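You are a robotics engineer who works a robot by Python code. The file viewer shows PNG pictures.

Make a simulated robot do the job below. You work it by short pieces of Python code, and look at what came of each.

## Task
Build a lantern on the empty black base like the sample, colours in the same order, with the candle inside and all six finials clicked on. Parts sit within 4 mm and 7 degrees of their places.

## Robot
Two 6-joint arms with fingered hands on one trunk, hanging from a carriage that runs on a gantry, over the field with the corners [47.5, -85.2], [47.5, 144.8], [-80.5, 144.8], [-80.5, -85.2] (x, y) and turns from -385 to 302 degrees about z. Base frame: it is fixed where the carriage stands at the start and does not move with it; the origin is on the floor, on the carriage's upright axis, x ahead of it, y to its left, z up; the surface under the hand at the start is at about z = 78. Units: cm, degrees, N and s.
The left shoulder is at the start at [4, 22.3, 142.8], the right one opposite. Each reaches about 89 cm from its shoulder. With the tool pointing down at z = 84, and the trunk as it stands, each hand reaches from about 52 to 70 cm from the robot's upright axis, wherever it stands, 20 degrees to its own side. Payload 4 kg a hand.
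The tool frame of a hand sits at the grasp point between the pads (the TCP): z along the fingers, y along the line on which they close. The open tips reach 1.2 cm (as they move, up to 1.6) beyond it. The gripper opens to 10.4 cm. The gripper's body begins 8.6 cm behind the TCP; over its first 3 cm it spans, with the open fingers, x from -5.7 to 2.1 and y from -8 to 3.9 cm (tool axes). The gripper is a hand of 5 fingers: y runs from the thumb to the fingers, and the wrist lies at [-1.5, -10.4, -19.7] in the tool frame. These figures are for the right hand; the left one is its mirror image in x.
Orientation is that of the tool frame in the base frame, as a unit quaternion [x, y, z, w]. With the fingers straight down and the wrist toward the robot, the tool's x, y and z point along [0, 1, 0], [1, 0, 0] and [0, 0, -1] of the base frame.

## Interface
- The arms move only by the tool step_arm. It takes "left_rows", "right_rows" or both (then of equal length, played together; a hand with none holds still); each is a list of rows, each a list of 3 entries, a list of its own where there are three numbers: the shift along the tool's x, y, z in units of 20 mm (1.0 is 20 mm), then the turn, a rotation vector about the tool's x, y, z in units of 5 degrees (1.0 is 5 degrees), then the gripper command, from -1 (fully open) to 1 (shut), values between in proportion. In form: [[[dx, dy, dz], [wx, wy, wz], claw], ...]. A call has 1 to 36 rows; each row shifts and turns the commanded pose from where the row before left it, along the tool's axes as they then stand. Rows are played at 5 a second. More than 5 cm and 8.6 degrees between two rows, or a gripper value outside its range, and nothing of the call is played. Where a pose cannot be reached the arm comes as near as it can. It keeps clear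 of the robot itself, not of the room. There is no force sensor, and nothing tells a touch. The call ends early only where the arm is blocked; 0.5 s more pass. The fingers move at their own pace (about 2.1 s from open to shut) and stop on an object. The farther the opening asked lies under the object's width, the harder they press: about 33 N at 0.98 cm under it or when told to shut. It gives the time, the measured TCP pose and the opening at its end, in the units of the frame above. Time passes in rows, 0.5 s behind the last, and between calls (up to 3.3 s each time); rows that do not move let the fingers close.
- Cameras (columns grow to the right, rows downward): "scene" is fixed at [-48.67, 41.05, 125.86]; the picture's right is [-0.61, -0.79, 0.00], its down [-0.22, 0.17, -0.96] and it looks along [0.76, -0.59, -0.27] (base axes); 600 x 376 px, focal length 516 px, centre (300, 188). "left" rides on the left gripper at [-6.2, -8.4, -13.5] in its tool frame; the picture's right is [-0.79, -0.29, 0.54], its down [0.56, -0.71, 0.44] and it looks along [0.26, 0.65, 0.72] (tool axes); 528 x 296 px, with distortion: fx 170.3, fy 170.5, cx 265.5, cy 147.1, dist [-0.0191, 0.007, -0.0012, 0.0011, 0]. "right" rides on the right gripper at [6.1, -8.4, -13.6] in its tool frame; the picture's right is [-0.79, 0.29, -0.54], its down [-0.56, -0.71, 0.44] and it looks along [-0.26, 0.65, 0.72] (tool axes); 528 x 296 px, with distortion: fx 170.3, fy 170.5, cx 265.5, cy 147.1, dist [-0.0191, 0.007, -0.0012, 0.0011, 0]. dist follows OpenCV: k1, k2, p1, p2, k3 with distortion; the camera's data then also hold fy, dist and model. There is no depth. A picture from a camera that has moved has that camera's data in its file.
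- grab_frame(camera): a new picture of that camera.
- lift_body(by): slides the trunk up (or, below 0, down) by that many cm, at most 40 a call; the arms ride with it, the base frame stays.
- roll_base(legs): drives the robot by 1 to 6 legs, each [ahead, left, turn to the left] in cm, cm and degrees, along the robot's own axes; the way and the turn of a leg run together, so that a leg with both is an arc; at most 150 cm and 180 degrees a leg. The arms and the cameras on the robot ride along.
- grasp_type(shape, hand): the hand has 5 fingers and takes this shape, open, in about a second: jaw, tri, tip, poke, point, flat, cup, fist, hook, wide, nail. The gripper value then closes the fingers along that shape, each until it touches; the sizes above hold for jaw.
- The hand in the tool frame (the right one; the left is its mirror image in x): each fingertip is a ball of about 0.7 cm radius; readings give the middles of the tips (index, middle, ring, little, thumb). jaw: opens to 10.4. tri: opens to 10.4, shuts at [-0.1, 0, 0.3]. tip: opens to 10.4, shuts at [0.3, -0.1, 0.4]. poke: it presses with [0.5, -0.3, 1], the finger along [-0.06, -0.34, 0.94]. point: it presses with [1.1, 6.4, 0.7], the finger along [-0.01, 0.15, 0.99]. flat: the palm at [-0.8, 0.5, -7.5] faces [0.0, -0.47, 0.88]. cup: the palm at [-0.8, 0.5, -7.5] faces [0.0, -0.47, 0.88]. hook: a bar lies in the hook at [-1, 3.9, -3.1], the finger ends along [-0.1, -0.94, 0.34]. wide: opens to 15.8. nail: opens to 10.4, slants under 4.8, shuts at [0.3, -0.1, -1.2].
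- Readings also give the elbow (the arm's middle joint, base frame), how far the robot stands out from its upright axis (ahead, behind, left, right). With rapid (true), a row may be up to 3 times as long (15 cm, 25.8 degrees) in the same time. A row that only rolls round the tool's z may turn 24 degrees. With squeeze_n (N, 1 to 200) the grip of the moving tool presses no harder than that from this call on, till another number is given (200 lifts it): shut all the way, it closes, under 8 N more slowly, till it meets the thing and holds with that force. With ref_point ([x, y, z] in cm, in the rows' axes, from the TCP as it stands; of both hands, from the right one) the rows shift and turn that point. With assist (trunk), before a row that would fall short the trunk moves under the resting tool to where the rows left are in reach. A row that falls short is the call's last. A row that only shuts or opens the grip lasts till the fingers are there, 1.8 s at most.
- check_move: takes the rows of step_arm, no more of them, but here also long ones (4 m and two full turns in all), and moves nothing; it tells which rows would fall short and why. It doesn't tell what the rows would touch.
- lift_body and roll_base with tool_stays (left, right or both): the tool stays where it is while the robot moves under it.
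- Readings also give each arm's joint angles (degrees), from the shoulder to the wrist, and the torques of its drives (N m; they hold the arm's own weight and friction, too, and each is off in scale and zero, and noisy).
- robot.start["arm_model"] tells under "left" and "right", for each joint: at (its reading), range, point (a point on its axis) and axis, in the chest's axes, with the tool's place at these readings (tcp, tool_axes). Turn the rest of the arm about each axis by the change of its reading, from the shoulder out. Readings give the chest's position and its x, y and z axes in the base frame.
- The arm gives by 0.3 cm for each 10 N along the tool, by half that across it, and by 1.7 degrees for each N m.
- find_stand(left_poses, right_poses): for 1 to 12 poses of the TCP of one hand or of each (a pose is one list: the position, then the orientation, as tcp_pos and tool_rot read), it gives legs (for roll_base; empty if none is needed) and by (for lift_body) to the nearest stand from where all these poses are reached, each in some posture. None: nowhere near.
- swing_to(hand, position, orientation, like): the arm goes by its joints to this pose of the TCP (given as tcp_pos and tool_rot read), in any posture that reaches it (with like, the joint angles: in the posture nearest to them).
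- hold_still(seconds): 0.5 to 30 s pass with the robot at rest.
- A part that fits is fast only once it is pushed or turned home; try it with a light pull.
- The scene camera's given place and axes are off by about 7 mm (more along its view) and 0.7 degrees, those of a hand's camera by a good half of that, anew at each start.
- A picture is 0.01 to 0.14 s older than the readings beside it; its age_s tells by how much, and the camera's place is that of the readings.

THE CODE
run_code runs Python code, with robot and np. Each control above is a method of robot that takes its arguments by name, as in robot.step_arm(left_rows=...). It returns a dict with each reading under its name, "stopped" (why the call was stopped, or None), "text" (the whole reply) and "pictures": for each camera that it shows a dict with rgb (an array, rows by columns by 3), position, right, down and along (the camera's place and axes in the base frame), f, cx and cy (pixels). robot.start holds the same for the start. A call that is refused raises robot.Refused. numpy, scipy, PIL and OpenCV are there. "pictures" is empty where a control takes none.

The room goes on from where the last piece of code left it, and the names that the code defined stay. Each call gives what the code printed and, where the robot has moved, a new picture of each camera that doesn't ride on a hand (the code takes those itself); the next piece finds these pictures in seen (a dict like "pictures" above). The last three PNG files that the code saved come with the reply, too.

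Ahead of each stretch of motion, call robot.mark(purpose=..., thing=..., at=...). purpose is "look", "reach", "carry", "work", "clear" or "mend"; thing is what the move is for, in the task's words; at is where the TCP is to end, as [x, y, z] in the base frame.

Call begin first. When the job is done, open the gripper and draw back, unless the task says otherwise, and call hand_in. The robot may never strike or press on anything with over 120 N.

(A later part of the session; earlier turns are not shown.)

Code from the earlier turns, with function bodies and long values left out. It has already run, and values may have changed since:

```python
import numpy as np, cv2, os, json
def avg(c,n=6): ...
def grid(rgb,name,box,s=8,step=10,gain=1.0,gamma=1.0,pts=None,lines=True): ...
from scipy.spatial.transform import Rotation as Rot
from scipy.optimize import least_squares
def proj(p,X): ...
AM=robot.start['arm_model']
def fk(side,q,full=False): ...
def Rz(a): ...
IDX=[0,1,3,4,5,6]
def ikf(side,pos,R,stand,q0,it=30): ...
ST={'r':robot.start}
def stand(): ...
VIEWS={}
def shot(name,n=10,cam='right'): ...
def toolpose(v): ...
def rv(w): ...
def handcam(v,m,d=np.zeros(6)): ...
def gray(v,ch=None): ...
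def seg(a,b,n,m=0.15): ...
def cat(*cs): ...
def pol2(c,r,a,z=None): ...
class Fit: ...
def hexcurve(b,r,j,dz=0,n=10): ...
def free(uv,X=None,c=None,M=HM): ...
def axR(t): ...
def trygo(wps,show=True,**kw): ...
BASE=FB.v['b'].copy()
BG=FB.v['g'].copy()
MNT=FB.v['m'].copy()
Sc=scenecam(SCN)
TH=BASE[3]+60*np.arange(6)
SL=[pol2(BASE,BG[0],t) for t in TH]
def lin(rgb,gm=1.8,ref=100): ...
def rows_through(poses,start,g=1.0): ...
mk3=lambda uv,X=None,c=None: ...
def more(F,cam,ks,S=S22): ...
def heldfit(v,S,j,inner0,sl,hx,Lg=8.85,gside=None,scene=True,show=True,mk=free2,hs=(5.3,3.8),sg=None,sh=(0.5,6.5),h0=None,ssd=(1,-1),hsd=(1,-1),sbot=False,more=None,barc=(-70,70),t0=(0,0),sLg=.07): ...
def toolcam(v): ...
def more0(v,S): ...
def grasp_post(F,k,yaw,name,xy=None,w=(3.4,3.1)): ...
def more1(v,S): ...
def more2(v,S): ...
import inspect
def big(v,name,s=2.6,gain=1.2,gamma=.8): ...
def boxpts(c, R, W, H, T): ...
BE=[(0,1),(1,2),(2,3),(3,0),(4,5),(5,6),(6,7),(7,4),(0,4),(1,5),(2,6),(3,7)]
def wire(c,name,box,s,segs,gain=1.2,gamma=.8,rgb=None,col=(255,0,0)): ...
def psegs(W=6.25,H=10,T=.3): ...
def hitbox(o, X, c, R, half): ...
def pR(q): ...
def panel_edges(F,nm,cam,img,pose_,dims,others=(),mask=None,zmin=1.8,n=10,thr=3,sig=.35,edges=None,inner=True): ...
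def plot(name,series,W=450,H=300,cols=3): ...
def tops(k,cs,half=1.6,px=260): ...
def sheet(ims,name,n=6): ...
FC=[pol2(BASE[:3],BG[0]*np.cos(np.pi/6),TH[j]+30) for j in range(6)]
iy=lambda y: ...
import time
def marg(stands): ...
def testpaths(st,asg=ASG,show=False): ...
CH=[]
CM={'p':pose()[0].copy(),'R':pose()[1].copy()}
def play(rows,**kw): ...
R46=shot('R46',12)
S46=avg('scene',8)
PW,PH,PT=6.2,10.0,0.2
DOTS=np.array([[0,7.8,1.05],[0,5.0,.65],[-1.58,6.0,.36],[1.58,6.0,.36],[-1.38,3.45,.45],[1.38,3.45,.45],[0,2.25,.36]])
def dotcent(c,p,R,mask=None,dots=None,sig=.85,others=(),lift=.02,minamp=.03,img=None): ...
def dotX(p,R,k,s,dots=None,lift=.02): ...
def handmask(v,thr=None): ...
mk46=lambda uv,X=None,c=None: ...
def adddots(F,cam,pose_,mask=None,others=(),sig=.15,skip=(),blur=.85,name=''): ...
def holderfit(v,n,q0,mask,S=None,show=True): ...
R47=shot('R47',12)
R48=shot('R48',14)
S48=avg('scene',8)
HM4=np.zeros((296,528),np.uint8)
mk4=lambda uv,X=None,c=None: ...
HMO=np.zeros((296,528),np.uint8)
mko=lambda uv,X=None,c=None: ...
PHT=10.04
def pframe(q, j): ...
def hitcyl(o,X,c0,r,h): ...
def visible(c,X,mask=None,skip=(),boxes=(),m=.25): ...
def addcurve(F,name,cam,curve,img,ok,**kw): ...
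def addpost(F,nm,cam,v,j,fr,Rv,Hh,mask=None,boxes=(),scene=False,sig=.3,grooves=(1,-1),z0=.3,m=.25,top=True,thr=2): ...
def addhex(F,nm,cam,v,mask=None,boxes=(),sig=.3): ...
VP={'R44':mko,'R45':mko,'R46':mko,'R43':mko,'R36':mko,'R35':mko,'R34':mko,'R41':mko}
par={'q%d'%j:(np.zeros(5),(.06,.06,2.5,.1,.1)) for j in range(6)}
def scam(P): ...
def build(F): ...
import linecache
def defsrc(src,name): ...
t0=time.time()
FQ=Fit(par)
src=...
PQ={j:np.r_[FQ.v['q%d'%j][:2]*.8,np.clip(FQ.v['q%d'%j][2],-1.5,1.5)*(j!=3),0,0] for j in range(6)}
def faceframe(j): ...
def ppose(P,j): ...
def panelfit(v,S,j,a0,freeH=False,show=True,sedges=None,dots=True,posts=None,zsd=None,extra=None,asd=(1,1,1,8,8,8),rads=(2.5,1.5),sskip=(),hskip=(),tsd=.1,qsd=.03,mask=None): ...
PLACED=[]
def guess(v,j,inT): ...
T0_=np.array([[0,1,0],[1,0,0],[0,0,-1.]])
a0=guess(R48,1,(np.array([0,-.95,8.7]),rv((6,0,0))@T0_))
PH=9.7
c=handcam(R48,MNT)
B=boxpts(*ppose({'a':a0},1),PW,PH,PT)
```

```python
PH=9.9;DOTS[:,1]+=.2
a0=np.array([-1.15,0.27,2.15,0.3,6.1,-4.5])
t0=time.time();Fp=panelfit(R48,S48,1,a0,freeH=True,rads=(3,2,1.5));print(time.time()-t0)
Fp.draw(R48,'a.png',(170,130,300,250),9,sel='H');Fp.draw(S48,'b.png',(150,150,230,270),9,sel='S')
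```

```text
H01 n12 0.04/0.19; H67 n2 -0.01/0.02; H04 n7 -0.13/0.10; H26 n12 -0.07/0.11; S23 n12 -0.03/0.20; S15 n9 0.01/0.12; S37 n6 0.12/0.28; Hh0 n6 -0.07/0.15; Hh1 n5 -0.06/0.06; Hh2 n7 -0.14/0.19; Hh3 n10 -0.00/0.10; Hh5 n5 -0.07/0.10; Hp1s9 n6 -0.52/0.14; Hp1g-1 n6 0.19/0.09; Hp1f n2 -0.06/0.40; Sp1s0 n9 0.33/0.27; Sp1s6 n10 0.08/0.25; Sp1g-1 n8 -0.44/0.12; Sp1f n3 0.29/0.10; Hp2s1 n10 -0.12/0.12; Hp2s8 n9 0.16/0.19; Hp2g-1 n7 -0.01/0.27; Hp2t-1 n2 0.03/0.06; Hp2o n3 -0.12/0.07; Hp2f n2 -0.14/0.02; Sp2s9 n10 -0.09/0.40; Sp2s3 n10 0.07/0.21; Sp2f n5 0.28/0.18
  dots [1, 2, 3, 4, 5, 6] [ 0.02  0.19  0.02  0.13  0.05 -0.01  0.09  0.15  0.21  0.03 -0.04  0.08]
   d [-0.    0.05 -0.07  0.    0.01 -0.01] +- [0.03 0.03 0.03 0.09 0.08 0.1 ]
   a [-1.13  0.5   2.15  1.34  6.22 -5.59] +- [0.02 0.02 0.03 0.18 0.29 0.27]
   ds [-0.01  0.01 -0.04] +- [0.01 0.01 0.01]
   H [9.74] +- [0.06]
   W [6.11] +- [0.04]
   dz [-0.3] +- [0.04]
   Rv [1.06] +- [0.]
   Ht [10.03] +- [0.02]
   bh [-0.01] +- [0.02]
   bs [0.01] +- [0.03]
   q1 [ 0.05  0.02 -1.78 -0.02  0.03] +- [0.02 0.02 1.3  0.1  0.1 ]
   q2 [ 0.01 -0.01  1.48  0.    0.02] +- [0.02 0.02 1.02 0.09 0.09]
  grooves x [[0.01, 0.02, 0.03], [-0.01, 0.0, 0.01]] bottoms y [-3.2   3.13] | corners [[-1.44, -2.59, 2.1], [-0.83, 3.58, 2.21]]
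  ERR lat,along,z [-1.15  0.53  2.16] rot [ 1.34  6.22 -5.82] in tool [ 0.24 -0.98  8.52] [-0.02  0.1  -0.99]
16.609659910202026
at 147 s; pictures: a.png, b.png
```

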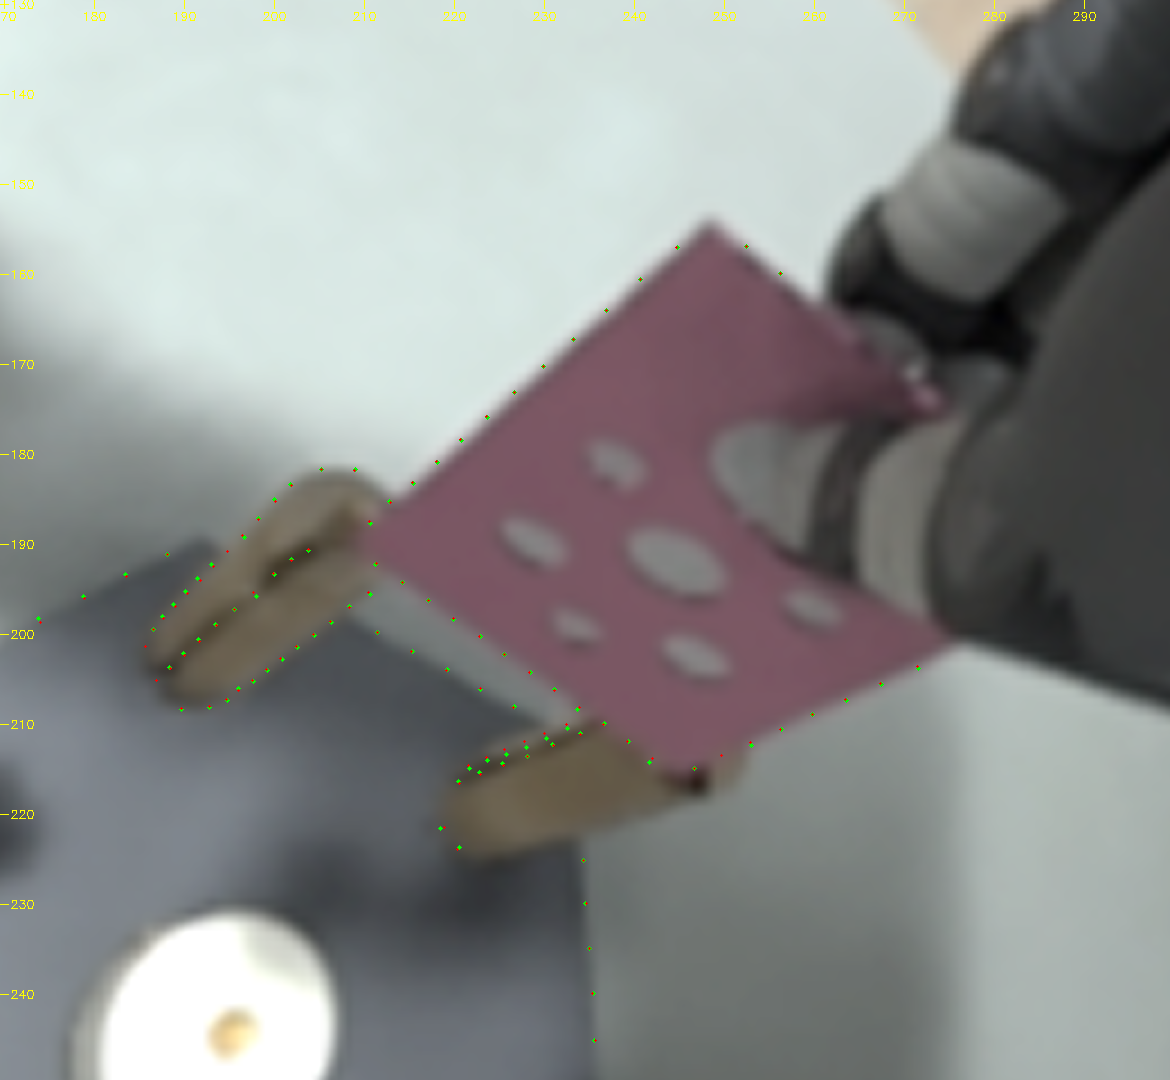

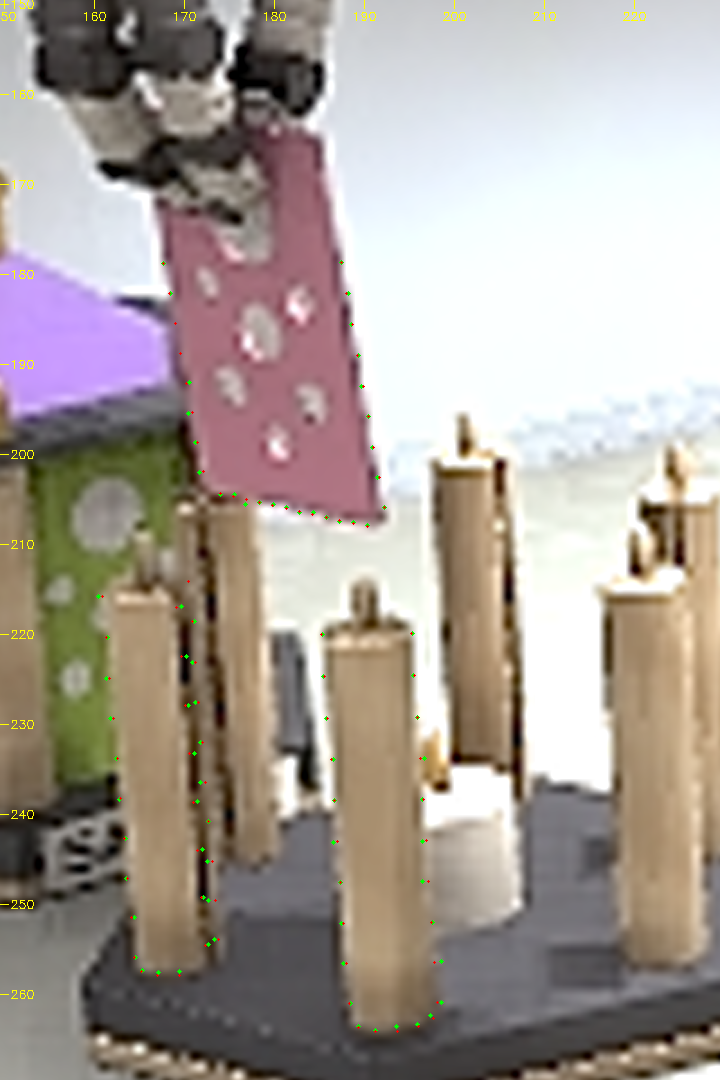

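```python
PH=9.74;PW=6.11;DOTS[:,1]-=.3;print(DOTS[:,1])
def ptarget(F,z,lat=0,along=0,roll=0,pitch=0):
    o,Rf=faceframe(F.j);p,R=ppose(F.v,F.j);Rt=Rf@Rz(F.gyaw)@rv((roll,pitch,0));dR=Rt@R.T
    return o+Rf@(F.mid+[lat,along,z])+dR@(F.c['tp']-p),dR@F.c['tR']
def st0(F): return (F.c['tp'],F.c['tR'])
for z in (1.6,.2,-5,-10):
    b=ptarget(Fp,z);print(z,b[0],ikf('right',*b,stand(),ST['r']['right_joint angles'])[0].round())
b=ptarget(Fp,1.6)
r=trygo([(*b,1.0)],vmax=0.7,wmax=2.5,acc=0.35,start=st0(Fp))
if r:
    R49=shot('R49',14);S49=avg('scene',8)
    F1=panelfit(R49,S49,1,guess(R49,1,Fp.inT),freeH=True)
    print('exec err',F1.c['tp']-b[0],np.degrees(Rot.from_matrix(F1.c['tR']@b[1].T).as_rotvec()))
    F1.draw(R49,'a.png',(170,130,300,250),9,sel='H');F1.draw(S49,'b.png',(150,150,230,270),9,sel='S')
```

```text
[7.4  4.6  5.6  5.6  3.05 3.05 1.85]
1.6 [ 50.83  -3.   100.52] [  31.   11.    0.   79.   56. -106.  -80.]
0.2 [50.83 -3.   99.12] [  31.   11.    0.   77.   55. -104.  -82.]
-5 [50.83 -3.   93.92] [ 31.  10.   0.  67.  52. -98. -89.]
-10 [50.83 -3.   88.92] [ 34.   9.   0.  53.  50. -91. -98.]
 min margin 8 at row 0, max joint step 2
t 148.8 pos [ 51.03  -3.02 100.73] yaw 118.18 ztilt [-1.45  6.24] w 0.0 q [  31.   12.    0.   78.   56. -106.  -80.] stand [-7.61, -6.63, 26.6] 142.89  
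    chain err [ 0.04 -0.16  0.01] [ 0.02  0.04 -0.08]  call err [ 0.13 -0.04  0.15] [ 0.38 -0.28  0.18]
   rows 6 err [ 0.2  -0.02  0.21] [ 0.32 -0.23  0.18]
  H01 n11 -0.03/0.09; H67 n2 -0.01/0.08; H04 n8 -0.11/0.04; H26 n12 -0.06/0.05; S23 n12 0.05/0.19; S15 n10 -0.05/0.16; S37 n9 -0.03/0.17; Hh0 n6 -0.20/0.15; Hh1 n6 -0.02/0.12; Hh2 n6 -0.06/0.10; Hh3 n8 0.00/0.09; Hp1s3 n8 -0.02/0.35; Hp1s9 n10 -0.20/0.18; Hp1t1 n2 -0.28/0.03; Hp1g-1 n8 0.21/0.13; Hp1t-1 n2 0.19/0.04; Hp1o n2 0.17/0.04; Hp1f n2 -0.07/0.44; Sp1s0 n9 0.52/0.26; Sp1s6 n10 0.13/0.22; Sp1g-1 n8 -0.34/0.12; Sp1f n3 0.33/0.13; Hp2s1 n9 -0.30/0.28; Hp2s8 n10 0.19/0.21; Hp2t1 n2 -0.04/0.07; Hp2g-1 n8 0.05/0.11; Hp2t-1 n2 0.12/0.02; Hp2o n2 -0.16/0.01; Hp2f n3 0.08/0.58; Sp2s9 n10 -0.02/0.35; Sp2s3 n10 0.09/0.19; Sp2f n5 0.25/0.15
  dots [1, 2, 3, 4, 5, 6] [-0.06  0.19 -0.02  0.11  0.04  0.06  0.12  0.04  0.17  0.03  0.03  0.04]
   d [-0.02  0.07 -0.03 -0.04 -0.07  0.01] +- [0.03 0.03 0.03 0.08 0.08 0.1 ]
   a [ 0.07 -0.25  1.66 -0.47 -0.33  0.54] +- [0.02 0.02 0.02 0.17 0.27 0.28]
   ds [-0.    0.01 -0.03] +- [0.01 0.01 0.01]
   H [9.63] +- [0.06]
   W [6.11] +- [0.04]
   dz [0.04] +- [0.04]
   Rv [1.06] +- [0.]
   Ht [10.01] +- [0.02]
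   bh [-0.] +- [0.02]
   bs [0.01] +- [0.03]
   q1 [ 0.03  0.01 -2.38  0.05  0.03] +- [0.02 0.02 1.11 0.09 0.09]
   q2 [ 0.01 -0.01  1.17  0.01  0.03] +- [0.02 0.02 0.91 0.09 0.09]
  grooves x [[-0.0, 0.01, 0.03], [-0.01, -0.0, 0.01]] bottoms y [-3.17  3.14] | corners [[0.1, -3.31, 1.69], [0.04, 2.8, 1.63]]
  ERR lat,along,z [ 0.06 -0.23  1.69] rot [-0.47 -0.33  0.38] in tool [ 0.23 -0.96  8.6 ] [-0.02  0.1  -0.99]
exec err [0.13 0.06 0.14] [ 0.28 -0.3   0.17]
at 149 s; pictures: scene, a.png, b.png
```

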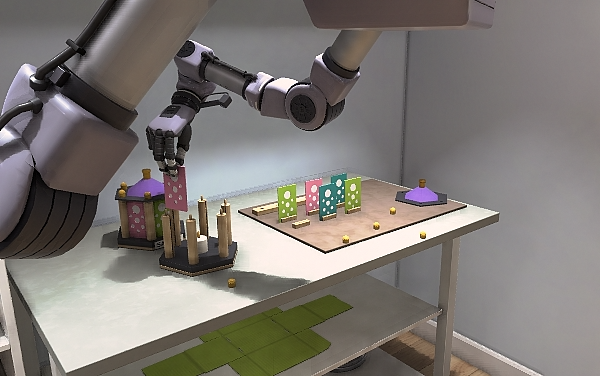

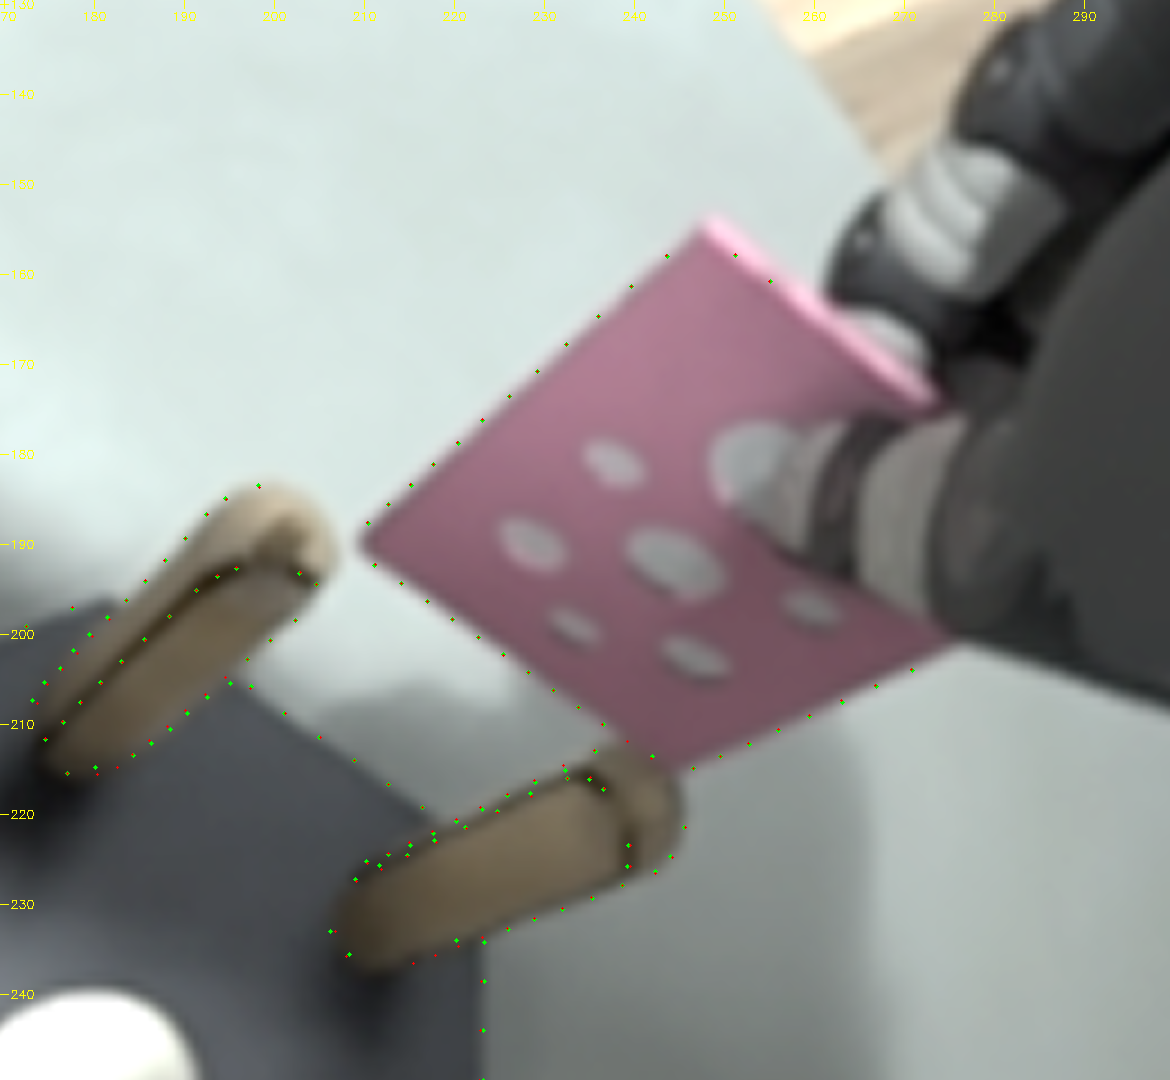

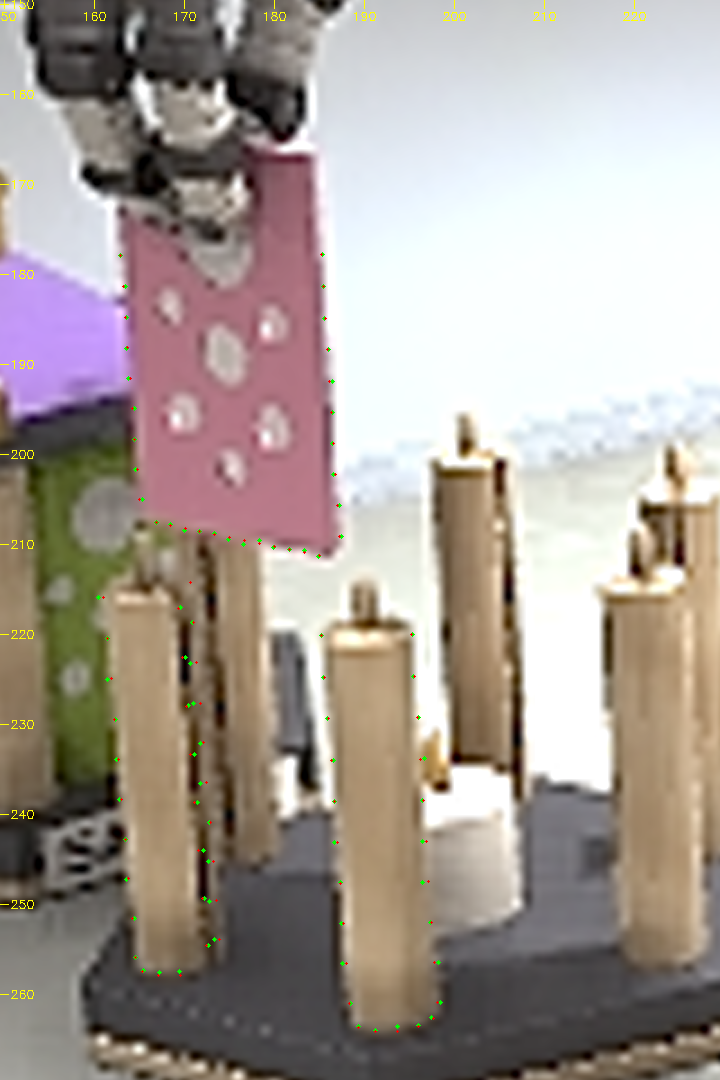

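```python
def jac(p,R,q0,st=None):
    st=st or stand();q,e,pt=ikf('right',p,R,st,q0,30);J=[]
    return q
def ikq(p,R,q0,st=None):
    st=st or stand();q=np.array(q0,float)
    m=AM['right'];Rc=Rz(st[2]);c=np.array([st[0],st[1],st[3]]);pl=Rc.T@(p-c);Rl=Rc.T@R
    f=lambda x:(lambda pr:np.r_[pr[0]-pl,20*Rot.from_matrix(pr[1]@Rl.T).as_rotvec()])(fk(x))
    return least_squares(f,q[IDX],xtol=1e-12,ftol=1e-12).x
def fk(x):
    m=AM['right'];A=np.array(m['axis'],float);Pp=np.array(m['point'],float);at_=np.array(m['at']);Rr=np.eye(3);t=np.zeros(3)
    for a,i in zip(x,IDX):
        Ri=rv(A[i]/np.linalg.norm(A[i])*(a-at_[i]));t=Rr@(Pp[i]-Ri@Pp[i])+t;Rr=Rr@Ri
    return Rr@np.array(m['tcp'])+t,Rr@np.array(m['tool_axes']).T
def lastdir(ch):
    p,R=ch['Cp'].copy(),ch['CR'].copy();q0=ch['r']['right_joint angles'];qs=[ikq(p,R,q0)]
    for d,w,g in ch['rows'][::-1][:6]:
        R=R@rv(np.array(w)*5).T;p=p-R@np.array(d)*2;qs.append(ikq(p,R,q0))
    return np.array(qs[::-1])
for ch,v,Fv in zip(CH[2:],[R46,R47,R48,R49],[None,None,Fp,F1]):
    q0=ch['r']['right_joint angles'];qs=lastdir(ch);tp=toolpose(v) if Fv is None else st0(Fv)
    print('pose err',tp[0]-ch['Cp'],np.degrees(Rot.from_matrix(tp[1]@ch['CR'].T).as_rotvec()),'chest',ch['r']['chest position'],ch['r']['chest axes'][0])
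    print('  dq pose',ikq(*tp,q0)-qs[-1],' dq enc',np.array(q0)[IDX]-qs[-1]);print('  last moves',(qs[-1]-qs[-2]),(qs[-1]-qs[-4]))
r=robot.grab_frame(camera='right');print(r['text'][:900])
```

```text
pose err [-0.02  0.19  0.16] [ 0.17  0.28 -0.12] chest [-7.76, -6.67, 142.89] [0.8928, 0.4504, 0.0001]
  dq pose [ 0.1   0.08  0.41  0.31 -0.65  0.12]  dq enc [-0.25  0.4   0.52  0.24 -0.51  0.53]
  last moves [ 0.45 -0.21 -0.76 -0.26 -0.01  0.38] [ 3.68 -1.78 -6.33 -2.33 -0.14  3.45]
pose err [-0.12  0.06  0.04] [-0.1   0.04 -0.15] chest [-7.76, -6.67, 142.89] [0.8928, 0.4504, 0.0]
  dq pose [-0.2  -0.06  0.34 -0.44 -0.27  0.47]  dq enc [-0.29  0.2   0.33 -0.25 -0.29  0.71]
  last moves [0. 0. 0. 0. 0. 0.] [ 1.5  -2.12 -3.14 -0.74  1.7  -2.1 ]
pose err [-0.16 -0.13 -0.2 ] [-0.3   0.27 -0.26] chest [-7.76, -6.67, 142.89] [0.8928, 0.4504, 0.0]
  dq pose [-0.28 -0.01  0.1  -0.17 -0.03  0.29]  dq enc [-0.02  0.32 -0.11  0.19 -0.02  0.37]
  last moves [ 0.46 -0.5  -0.66 -0.39 -0.38 -0.83] [ 3.99 -4.52 -5.37 -3.25 -3.76 -7.2 ]
pose err [-0.03 -0.07 -0.06] [-0.03 -0.03 -0.09] chest [-7.76, -6.68, 142.89] [0.8928, 0.4504, 0.0]
  dq pose [-0.16  0.07  0.15  0.02  0.08  0.04]  dq enc [ 0.23  0.28 -0.25  0.28  0.13  0.07]
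  last moves [ 0.1   0.11 -0.32  0.41  0.02 -0.41] [ 0.7   0.95 -2.42  3.47  0.27 -3.22]
taken
at 149 s; pictures: none, as the robot has not moved
```

```python
PH=9.7
def execerr(F,b): print('  exec err',F.c['tp']-b[0],np.degrees(Rot.from_matrix(F.c['tR']@b[1].T).as_rotvec()),' vision-chain',F.c['tp']-CM['p'])
ps_=[ptarget(F1,z) for z in (1.55,1.35,1.0,.62,.38,.27,.25,.25)]
play(rows_through(ps_,st0(F1)))
R50=shot('R50',16);S50=avg('scene',8)
F2=panelfit(R50,S50,1,guess(R50,1,F1.inT));execerr(F2,ps_[-1])
F2.draw(R50,'a.png',(185,165,275,240),13,sel='H');grid(R50['rgb'],'b.png',(185,165,275,240),s=13,gain=1.5,gamma=.75,lines=False);F2.draw(S50,'c.png',(150,170,210,240),12,sel='S')
```

```text
t 150.4 pos [50.72 -2.93 99.28] yaw 117.68 ztilt [-1.87  5.67] w 0.0 q [  31.   11.    0.   77.   55. -105.  -81.] stand [-7.61, -6.63, 26.6] 142.89  
    chain err [-0.12  0.   -0.01] [-0.09  0.21 -0.17]  call err [-0.16  0.16 -0.01] [-0.11  0.16 -0.09]
  H01 n12 0.05/0.03; H67 n2 -0.47/0.07; H04 n8 -0.15/0.29; H26 n11 -0.05/0.05; S23 n11 0.08/0.28; S15 n8 -0.06/0.13; S37 n8 -0.09/0.16; Hh0 n6 -0.03/0.06; Hh1 n6 -0.06/0.09; Hh2 n6 -0.05/0.09; Hh3 n8 -0.01/0.08; Hp1s3 n8 0.01/0.30; Hp1s9 n8 -0.32/0.09; Hp1t1 n2 -0.40/0.04; Hp1g-1 n8 0.13/0.05; Hp1o n2 0.22/0.03; Hp1f n1 0.23/0.00; Sp1s0 n9 0.45/0.35; Sp1s6 n10 0.12/0.23; Sp1g-1 n8 -0.38/0.13; Sp1f n3 0.30/0.14; Hp2s1 n9 -0.23/0.16; Hp2s8 n9 0.20/0.21; Hp2g-1 n8 0.06/0.15; Hp2t-1 n2 0.14/0.04; Hp2o n2 -0.09/0.04; Hp2f n2 0.12/0.61; Sp2s9 n10 -0.01/0.36; Sp2s3 n10 0.08/0.19; Sp2f n5 0.27/0.14
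  dots [1, 2, 3, 4, 5, 6] [-0.17  0.25 -0.06  0.18 -0.03  0.15  0.06  0.08  0.11  0.12 -0.05  0.06]
   d [-0.01  0.04 -0.03  0.01 -0.02  0.03] +- [0.03 0.03 0.03 0.09 0.08 0.1 ]
   a [ 0.07  0.13  0.24  0.2  -0.07  0.27] +- [0.02 0.02 0.02 0.18 0.17 0.27]
   q1 [ 0.04  0.01 -2.88  0.04 -0.01] +- [0.02 0.02 1.18 0.09 0.09]
   q2 [ 0.01 -0.    1.25  0.02 -0.  ] +- [0.02 0.02 0.96 0.1  0.09]
  grooves x [[0.0, 0.02, 0.04], [-0.0, 0.0, 0.01]] bottoms y [-3.18  3.13] | corners [[0.08, -2.92, 0.23], [0.05, 3.19, 0.25]]
  ERR lat,along,z [0.05 0.16 0.26] rot [ 0.2  -0.07  0.1 ] in tool [ 0.22 -0.96  8.59] [-0.02  0.1  -0.99]
  exec err [-0.13  0.01 -0.  ] [-0.1   0.21 -0.1 ]  vision-chain [-0.16 -0.06 -0.06]
at 150 s; pictures: scene, a.png, b.png, c.png
```

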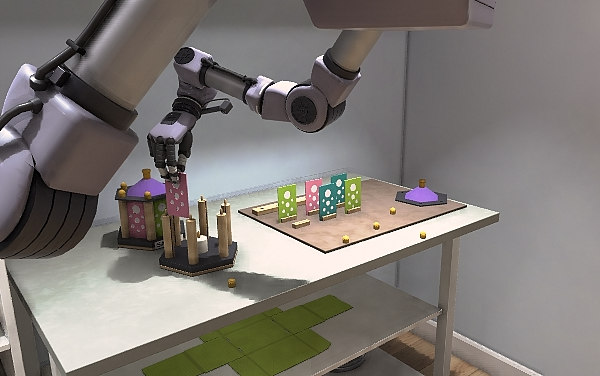

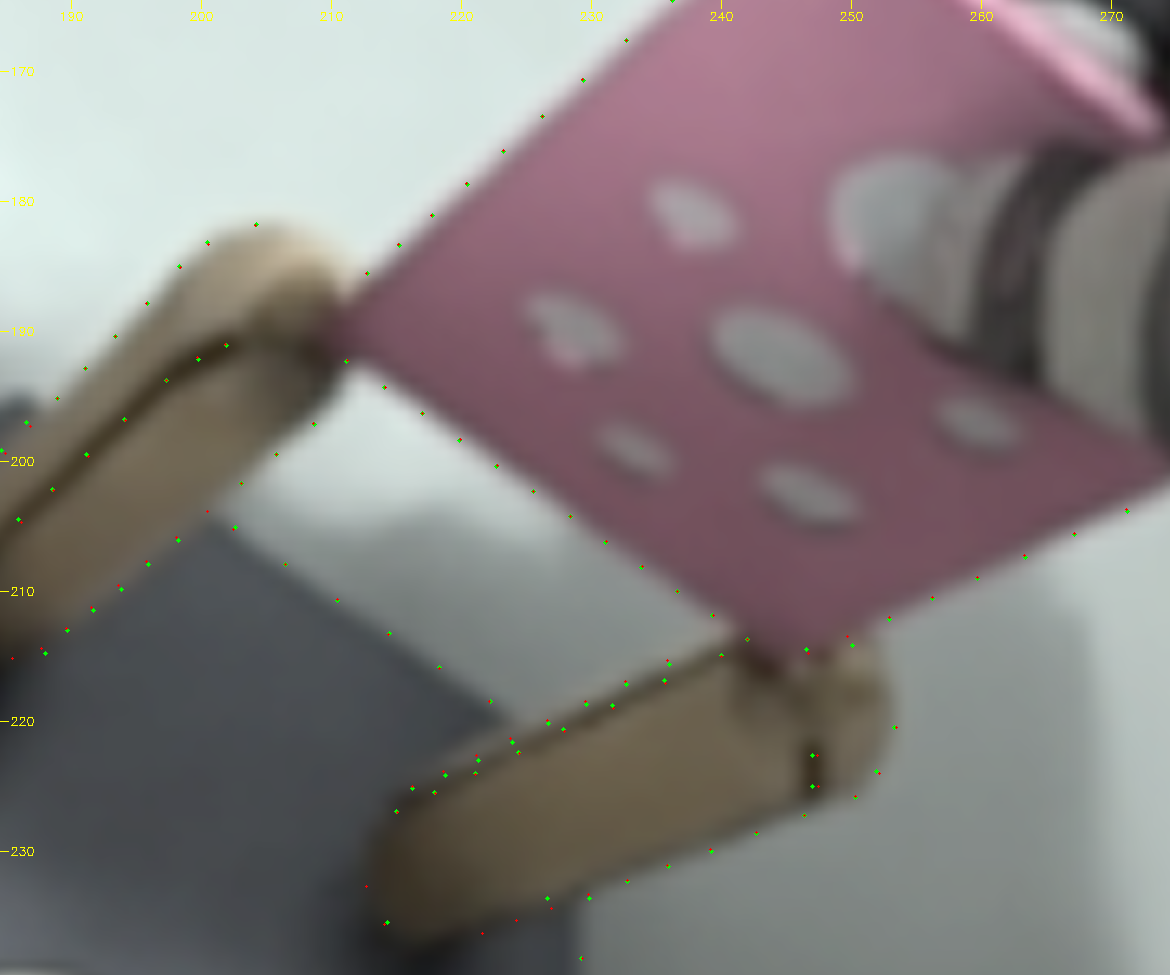

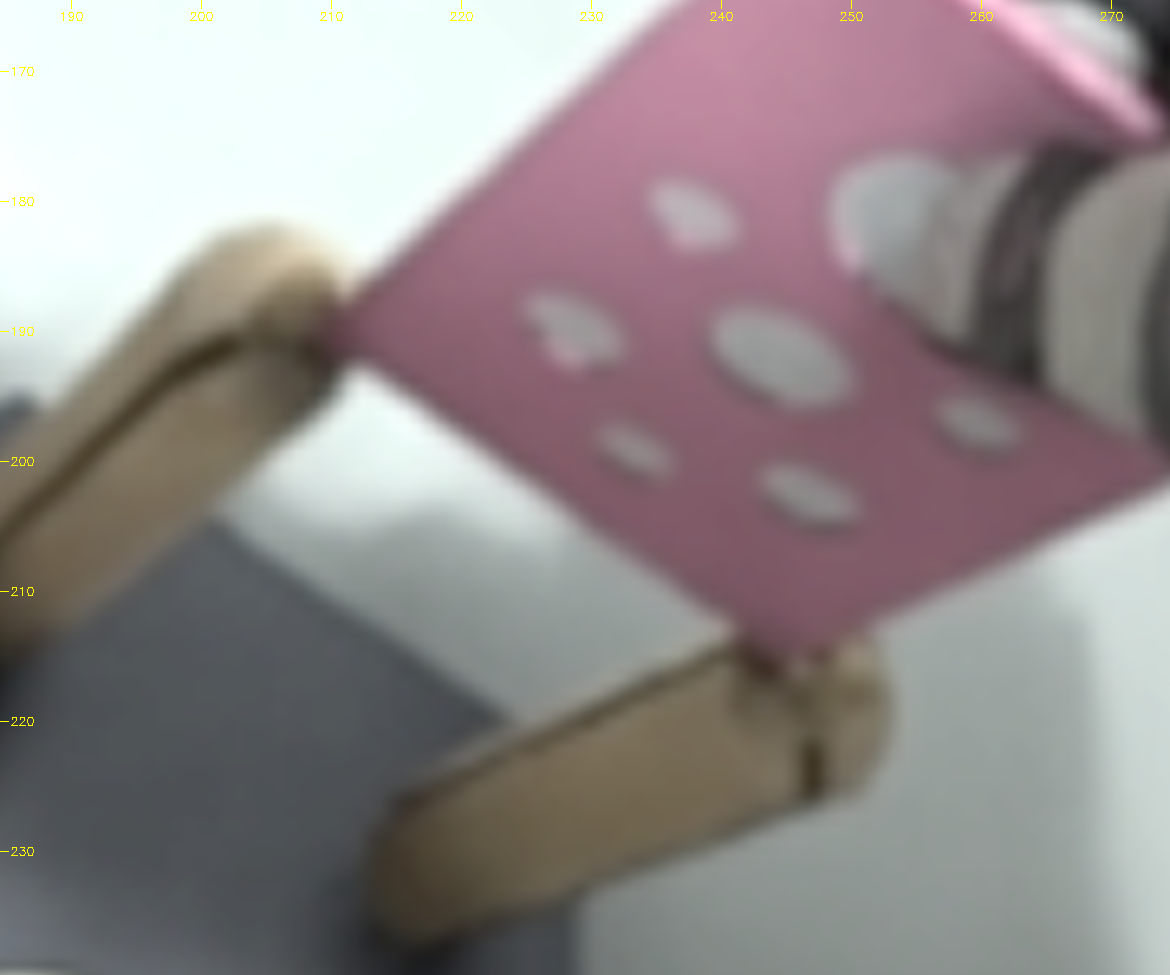

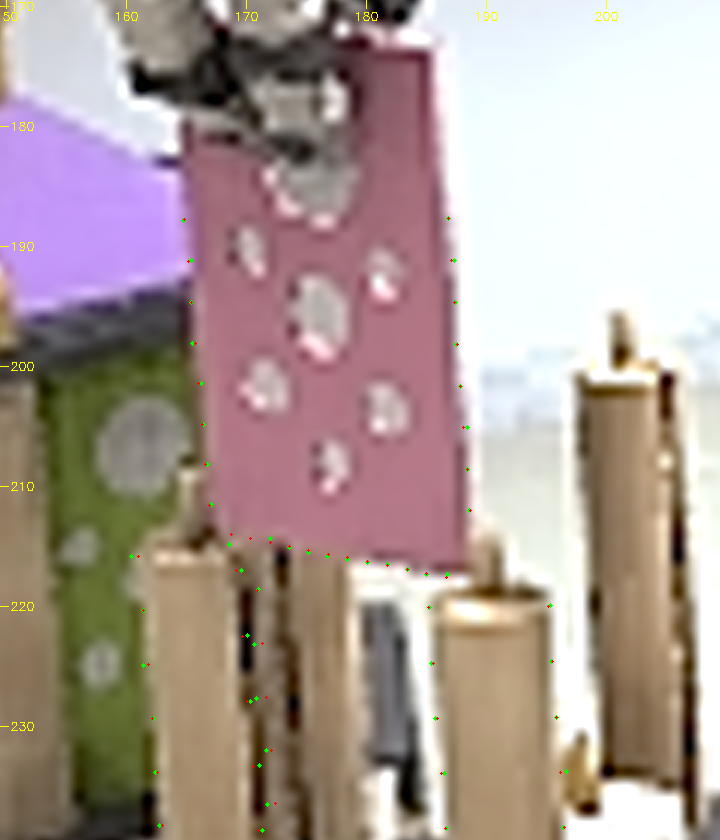

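```python
def report(ch,tp):
    q0=ch['r']['right_joint angles'];qs=lastdir(ch)
    print('pose err',tp[0]-ch['Cp'],np.degrees(Rot.from_matrix(tp[1]@ch['CR'].T).as_rotvec()),'torq',ch['r']['right_joint torques'])
    print('  dq pose',ikq(*tp,q0)-qs[-1],' dq enc',np.array(q0)[IDX]-qs[-1]);print('  last moves',(qs[-1]-qs[-2]),(qs[-1]-qs[-4]),qs[-1]-qs[0])
report(CH[-3],st0(Fp));report(CH[-2],st0(F1));report(CH[-1],st0(F2))
def Jbot(F):
    q=ikq(*st0(F),ST['r']['right_joint angles']);o,Rf=faceframe(F.j);Rc=Rz(stand()[2]);b=F.inT[0];f=lambda x:(lambda p,R:Rf.T@Rc@(p+R@b))(*fk(x))
    return np.array([(f(q+np.eye(6)[i]*.01)-f(q))/.01 for i in range(6)]).T
print('bottom motion (lat,along,z) per degree of each joint');print(Jbot(F2))
q=ST['r']['right_joint angles']
print('whole last move',ikq(CH[-1]['Cp'],CH[-1]['CR'],q)-ikq(CH[-2]['Cp'],CH[-2]['CR'],q))
print('next move',ikq(*ptarget(F2,-.5),q)-ikq(*st0(F2),q))
```

```text
pose err [-0.16 -0.13 -0.2 ] [-0.3   0.27 -0.26] torq [14.08, 3.99, 0.65, 8.13, 0.05, 0.48, -0.01]
  dq pose [-0.28 -0.01  0.1  -0.17 -0.03  0.29]  dq enc [-0.02  0.32 -0.11  0.19 -0.02  0.37]
  last moves [ 0.46 -0.5  -0.66 -0.39 -0.38 -0.83] [ 3.99 -4.52 -5.37 -3.25 -3.76 -7.2 ] [ 14.87 -17.82 -16.18  -9.57 -17.66 -26.35]
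pose err [-0.03 -0.07 -0.06] [-0.03 -0.03 -0.09] torq [14.25, 4.94, 0.64, 8.38, 0.19, 0.32, 0.1]
  dq pose [-0.16  0.07  0.15  0.02  0.08  0.04]  dq enc [ 0.23  0.28 -0.25  0.28  0.13  0.07]
  last moves [ 0.1   0.11 -0.32  0.41  0.02 -0.41] [ 0.7   0.95 -2.42  3.47  0.27 -3.22] [ 1.35  2.34 -4.96  8.22  0.86 -6.9 ]
pose err [-0.16 -0.06 -0.06] [-0.13  0.18 -0.19] torq [14.16, 3.5, 0.66, 8.32, 0.09, 0.24, 0.08]
  dq pose [-0.3   0.02  0.39  0.03 -0.05  0.39]  dq enc [-0.07  0.21  0.13  0.25  0.06  0.46]
  last moves [0. 0. 0. 0. 0. 0.] [-0.02 -0.03 -0.21 -0.08  0.14 -0.18] [-0.16 -0.26 -1.74 -0.66  1.16 -1.56]
bottom motion (lat,along,z) per degree of each joint
[[ 0.07 -1.22  0.07  0.52  0.14  0.01]
 [-0.91 -0.09 -0.4   0.06 -0.48  0.17]
 [ 0.87  0.01  0.5   0.13  0.02  0.02]]
whole last move [-0.4  -0.44 -1.88 -1.18  1.27 -1.29]
next move [ 0.02 -0.17 -1.41 -0.57  1.02 -1.22]
at 150 s; pictures: none, as the robot has not moved
```

```python
from scipy.optimize import lsq_linear
def Jfull(F):
    q=ikq(*st0(F),ST['r']['right_joint angles']);o,Rf=faceframe(F.j);Rc=Rz(stand()[2]);b=F.inT[0];p0,R0_=fk(q)
    def f(x):
        p,R=fk(x);return np.r_[Rf.T@Rc@(p+R@b-p0-R0_@b),Rf.T@Rc@np.degrees(Rot.from_matrix(R@R0_.T).as_rotvec())]
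    return q,np.array([f(q+np.eye(6)[i]*.01)/.01 for i in range(6)]).T
def errs(F): return np.r_[F.v['a'][:3]-F.mid,F.v['a'][3:]-[0,0,F.gyaw]]
def monostep(F,z,sg,lat=0,along=0,w=(1/.01,1/.02,1/.03,1/.6,1/.6,1/.25)):
    q,J=Jfull(F);e=errs(F);t=np.r_[lat,along,z,0,0,0]-e;w=np.array(w);sg=np.array(sg)
    dq=lsq_linear(J*w[:,None],t*w,bounds=(np.where(sg>0,0,-20),np.where(sg<0,0,20))).x
    print('  dq',dq,'expected',e+J@dq);return q,dq
def jrows(q,dqs,g=1.0):
    return rows_through([fk(q+d) for d in dqs],fk(q),g)
q,dq=monostep(F2,.12,[-1,-1,-1,-1,1,-1])
play(jrows(q,[dq*.5,dq,dq]))
R51=shot('R51',16);S51=avg('scene',8)
F3=panelfit(R51,S51,1,guess(R51,1,F2.inT),rads=(1.5,));print(F3.c['tp']-CM['p'])
grid(R51['rgb'],'b.png',(185,165,275,240),s=13,gain=1.5,gamma=.75,lines=False);grid(S51['rgb'],'c.png',(150,190,210,240),s=14,lines=False)
```

```text
dq [-0.   -0.01 -0.24 -0.2   0.39 -0.34] expected [ 0.    0.    0.12 -0.08 -0.   -0.01]
t 151.3 pos [50.88 -3.05 99.01] yaw 117.68 ztilt [-1.76  5.69] w 0.0 q [  31.   11.    0.   76.   55. -104.  -81.] stand [-7.61, -6.63, 26.6] 142.89  
    chain err [-0.08 -0.12 -0.13] [-0.1   0.37 -0.07]  call err [ 0.04 -0.12 -0.13] [-0.02  0.17  0.1 ]
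  H01 n10 0.05/0.05; H67 n2 -0.42/0.07; H04 n6 -0.15/0.06; H26 n10 -0.05/0.06; S23 n12 0.02/0.27; S15 n7 -0.04/0.18; S37 n9 0.03/0.32; Hh0 n6 -0.13/0.07; Hh1 n6 -0.02/0.04; Hh2 n6 -0.10/0.13; Hh3 n8 0.01/0.09; Hp1s3 n8 0.01/0.35; Hp1s9 n8 -0.18/0.38; Hp1t1 n2 -0.37/0.03; Hp1g-1 n5 0.14/0.13; Hp1o n2 0.18/0.01; Hp1f n2 0.02/0.19; Sp1s0 n9 0.46/0.29; Sp1s6 n10 0.11/0.23; Sp1g-1 n8 -0.35/0.14; Sp1f n3 0.30/0.13; Hp2s1 n9 -0.20/0.19; Hp2s8 n10 0.24/0.33; Hp2g-1 n8 0.05/0.14; Hp2t-1 n2 0.09/0.01; Hp2o n2 -0.09/0.06; Hp2f n2 -0.30/0.29; Sp2s9 n10 -0.03/0.39; Sp2s3 n10 0.10/0.20; Sp2f n5 0.23/0.15
  dots [1, 2, 3, 4, 5, 6] [-0.1   0.25 -0.07  0.15 -0.03  0.16  0.06  0.06  0.1   0.12 -0.04  0.08]
   d [-0.01  0.07  0.   -0.04 -0.   -0.03] +- [0.03 0.03 0.03 0.09 0.08 0.1 ]
   a [ 0.01 -0.    0.02  0.18  0.04  0.26] +- [0.02 0.02 0.02 0.19 0.17 0.29]
   q1 [ 0.04  0.01 -2.45  0.04  0.01] +- [0.02 0.02 1.22 0.09 0.09]
   q2 [ 0.01 -0.01  1.23  0.01  0.02] +- [0.02 0.02 0.95 0.1  0.09]
  grooves x [[0.0, 0.02, 0.03], [-0.01, -0.0, 0.0]] bottoms y [-3.18  3.14] | corners [[0.02, -3.06, 0.01], [-0.01, 3.05, 0.03]]
  ERR lat,along,z [-0.    0.02  0.04] rot [0.18 0.03 0.06] in tool [ 0.2  -0.93  8.65] [-0.02  0.1  -0.99]
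[-0.15 -0.11 -0.08]
at 151 s; pictures: scene, b.png, c.png
```

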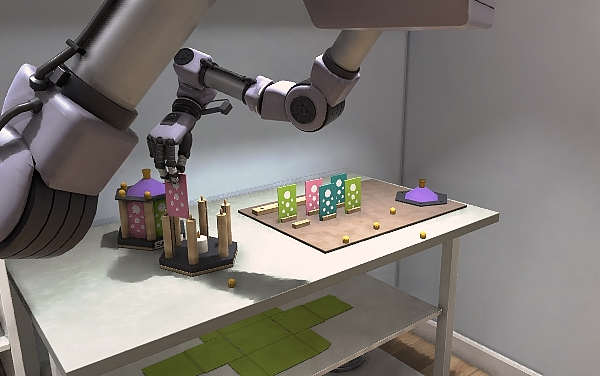

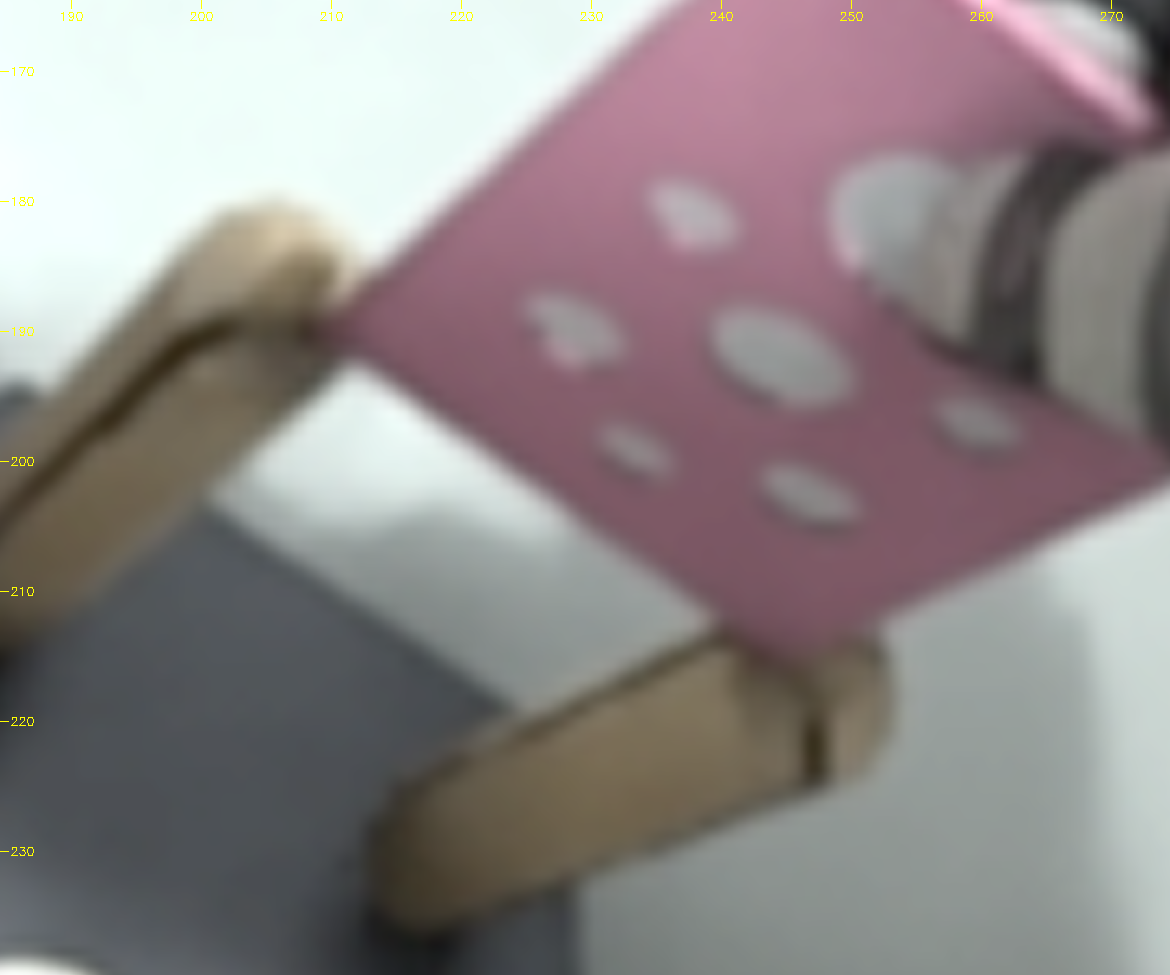

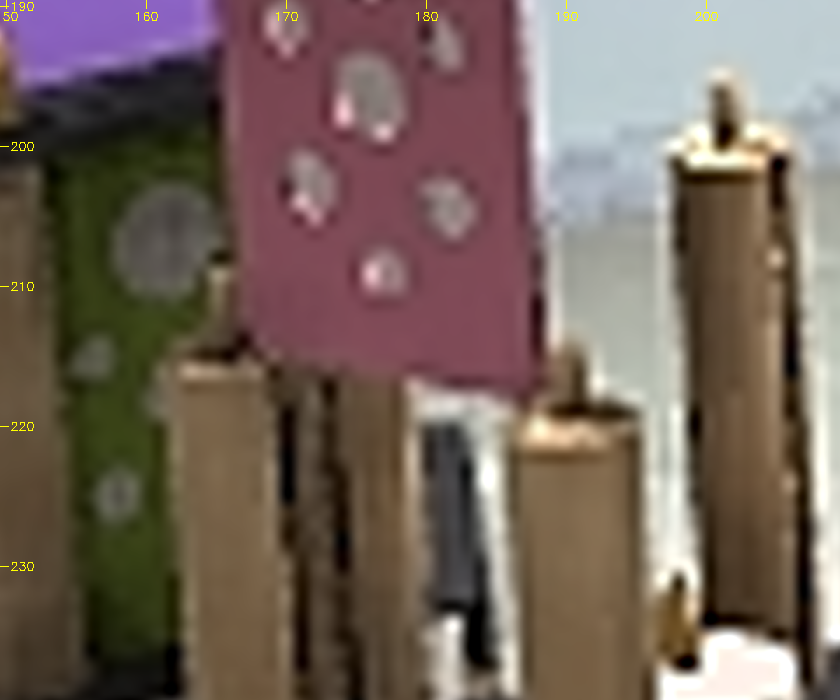

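```python
q,dq=monostep(F3,-.4,[-1,-1,-1,-1,1,-1])
tq0=np.array(ST['r']['right_joint torques'])
play(jrows(q,[dq*.25,dq*.6,dq*.9,dq]))
print(np.array(ST['r']['right_joint torques'])-tq0)
R52=shot('R52',16);S52=avg('scene',8)
F4=panelfit(R52,S52,1,guess(R52,1,F3.inT),rads=(2,1.5),tsd=.5);print(F4.c['tp']-CM['p'])
grid(R52['rgb'],'b.png',(185,165,275,240),s=13,gain=1.5,gamma=.75,lines=False);grid(S52['rgb'],'c.png',(150,190,210,240),s=14,lines=False)
```

```text
dq [-0.21 -0.05 -0.46 -0.19  0.61 -0.62] expected [-0.  -0.  -0.4 -0.   0.  -0. ]
t 152.3 pos [51.04 -2.93 98.75] yaw 117.68 ztilt [-1.17  5.72] w 0.0 q [  30.   11.    0.   77.   54. -104.  -82.] stand [-7.61, -6.63, 26.6] 142.89  
    chain err [0.08 0.01 0.05] [-0.18 -0.05 -0.04]  call err [0.17 0.13 0.18] [-0.07 -0.42  0.03]
[-0.64 -0.54 -0.08 -1.72 -0.24  0.   -0.02]
  H01 n10 0.05/0.04; H67 n2 -0.44/0.04; H04 n6 -0.15/0.07; H26 n10 -0.06/0.04; S23 n9 -0.01/0.20; S15 n7 -0.04/0.17; S37 n8 0.05/0.39; Hh0 n6 -0.11/0.15; Hh1 n6 0.04/0.06; Hh2 n6 -0.05/0.07; Hh3 n8 0.05/0.10; Hp1s3 n10 0.08/0.42; Hp1s9 n8 -0.18/0.43; Hp1t1 n2 -0.26/0.05; Hp1g-1 n7 0.15/0.15; Hp1o n2 0.20/0.04; Hp1f n2 -0.16/0.33; Sp1s0 n6 0.60/0.15; Sp1s6 n10 0.20/0.26; Sp1g-1 n8 -0.29/0.18; Sp1f n3 0.33/0.07; Hp2s1 n9 -0.16/0.24; Hp2s8 n9 0.12/0.24; Hp2g-1 n8 0.03/0.16; Hp2t-1 n2 0.07/0.02; Hp2o n2 -0.17/0.01; Hp2f n2 -0.33/0.21; Sp2s9 n10 0.00/0.36; Sp2s3 n10 0.08/0.22; Sp2f n5 0.28/0.16
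  dots [1, 2, 3, 4, 5, 6] [-0.12  0.26 -0.07  0.18 -0.03  0.17  0.1   0.07  0.13  0.1  -0.03  0.05]
   d [-0.07  0.    0.09 -0.07  0.07 -0.04] +- [0.03 0.03 0.03 0.09 0.09 0.1 ]
   a [-0.04 -0.02 -0.05  0.13  0.2   0.27] +- [0.02 0.02 0.03 0.2  0.17 0.3 ]
   q1 [ 0.01  0.02 -2.71  0.34  0.34] +- [0.02 0.02 1.19 0.23 0.2 ]
   q2 [ 0.02 -0.01  1.34  0.03  0.1 ] +- [0.02 0.02 0.95 0.26 0.17]
  grooves x [[-0.04, -0.03, -0.01], [-0.02, -0.01, 0.0]] bottoms y [-3.19  3.11] | corners [[-0.03, -3.07, -0.06], [-0.06, 3.04, -0.05]]
  ERR lat,along,z [-0.03  0.02 -0.03] rot [0.13 0.2  0.45] in tool [ 0.3  -0.97  8.53] [-0.03  0.1  -0.99]
[-0.12 -0.06  0.18]
at 152 s; pictures: scene, b.png, c.png
```

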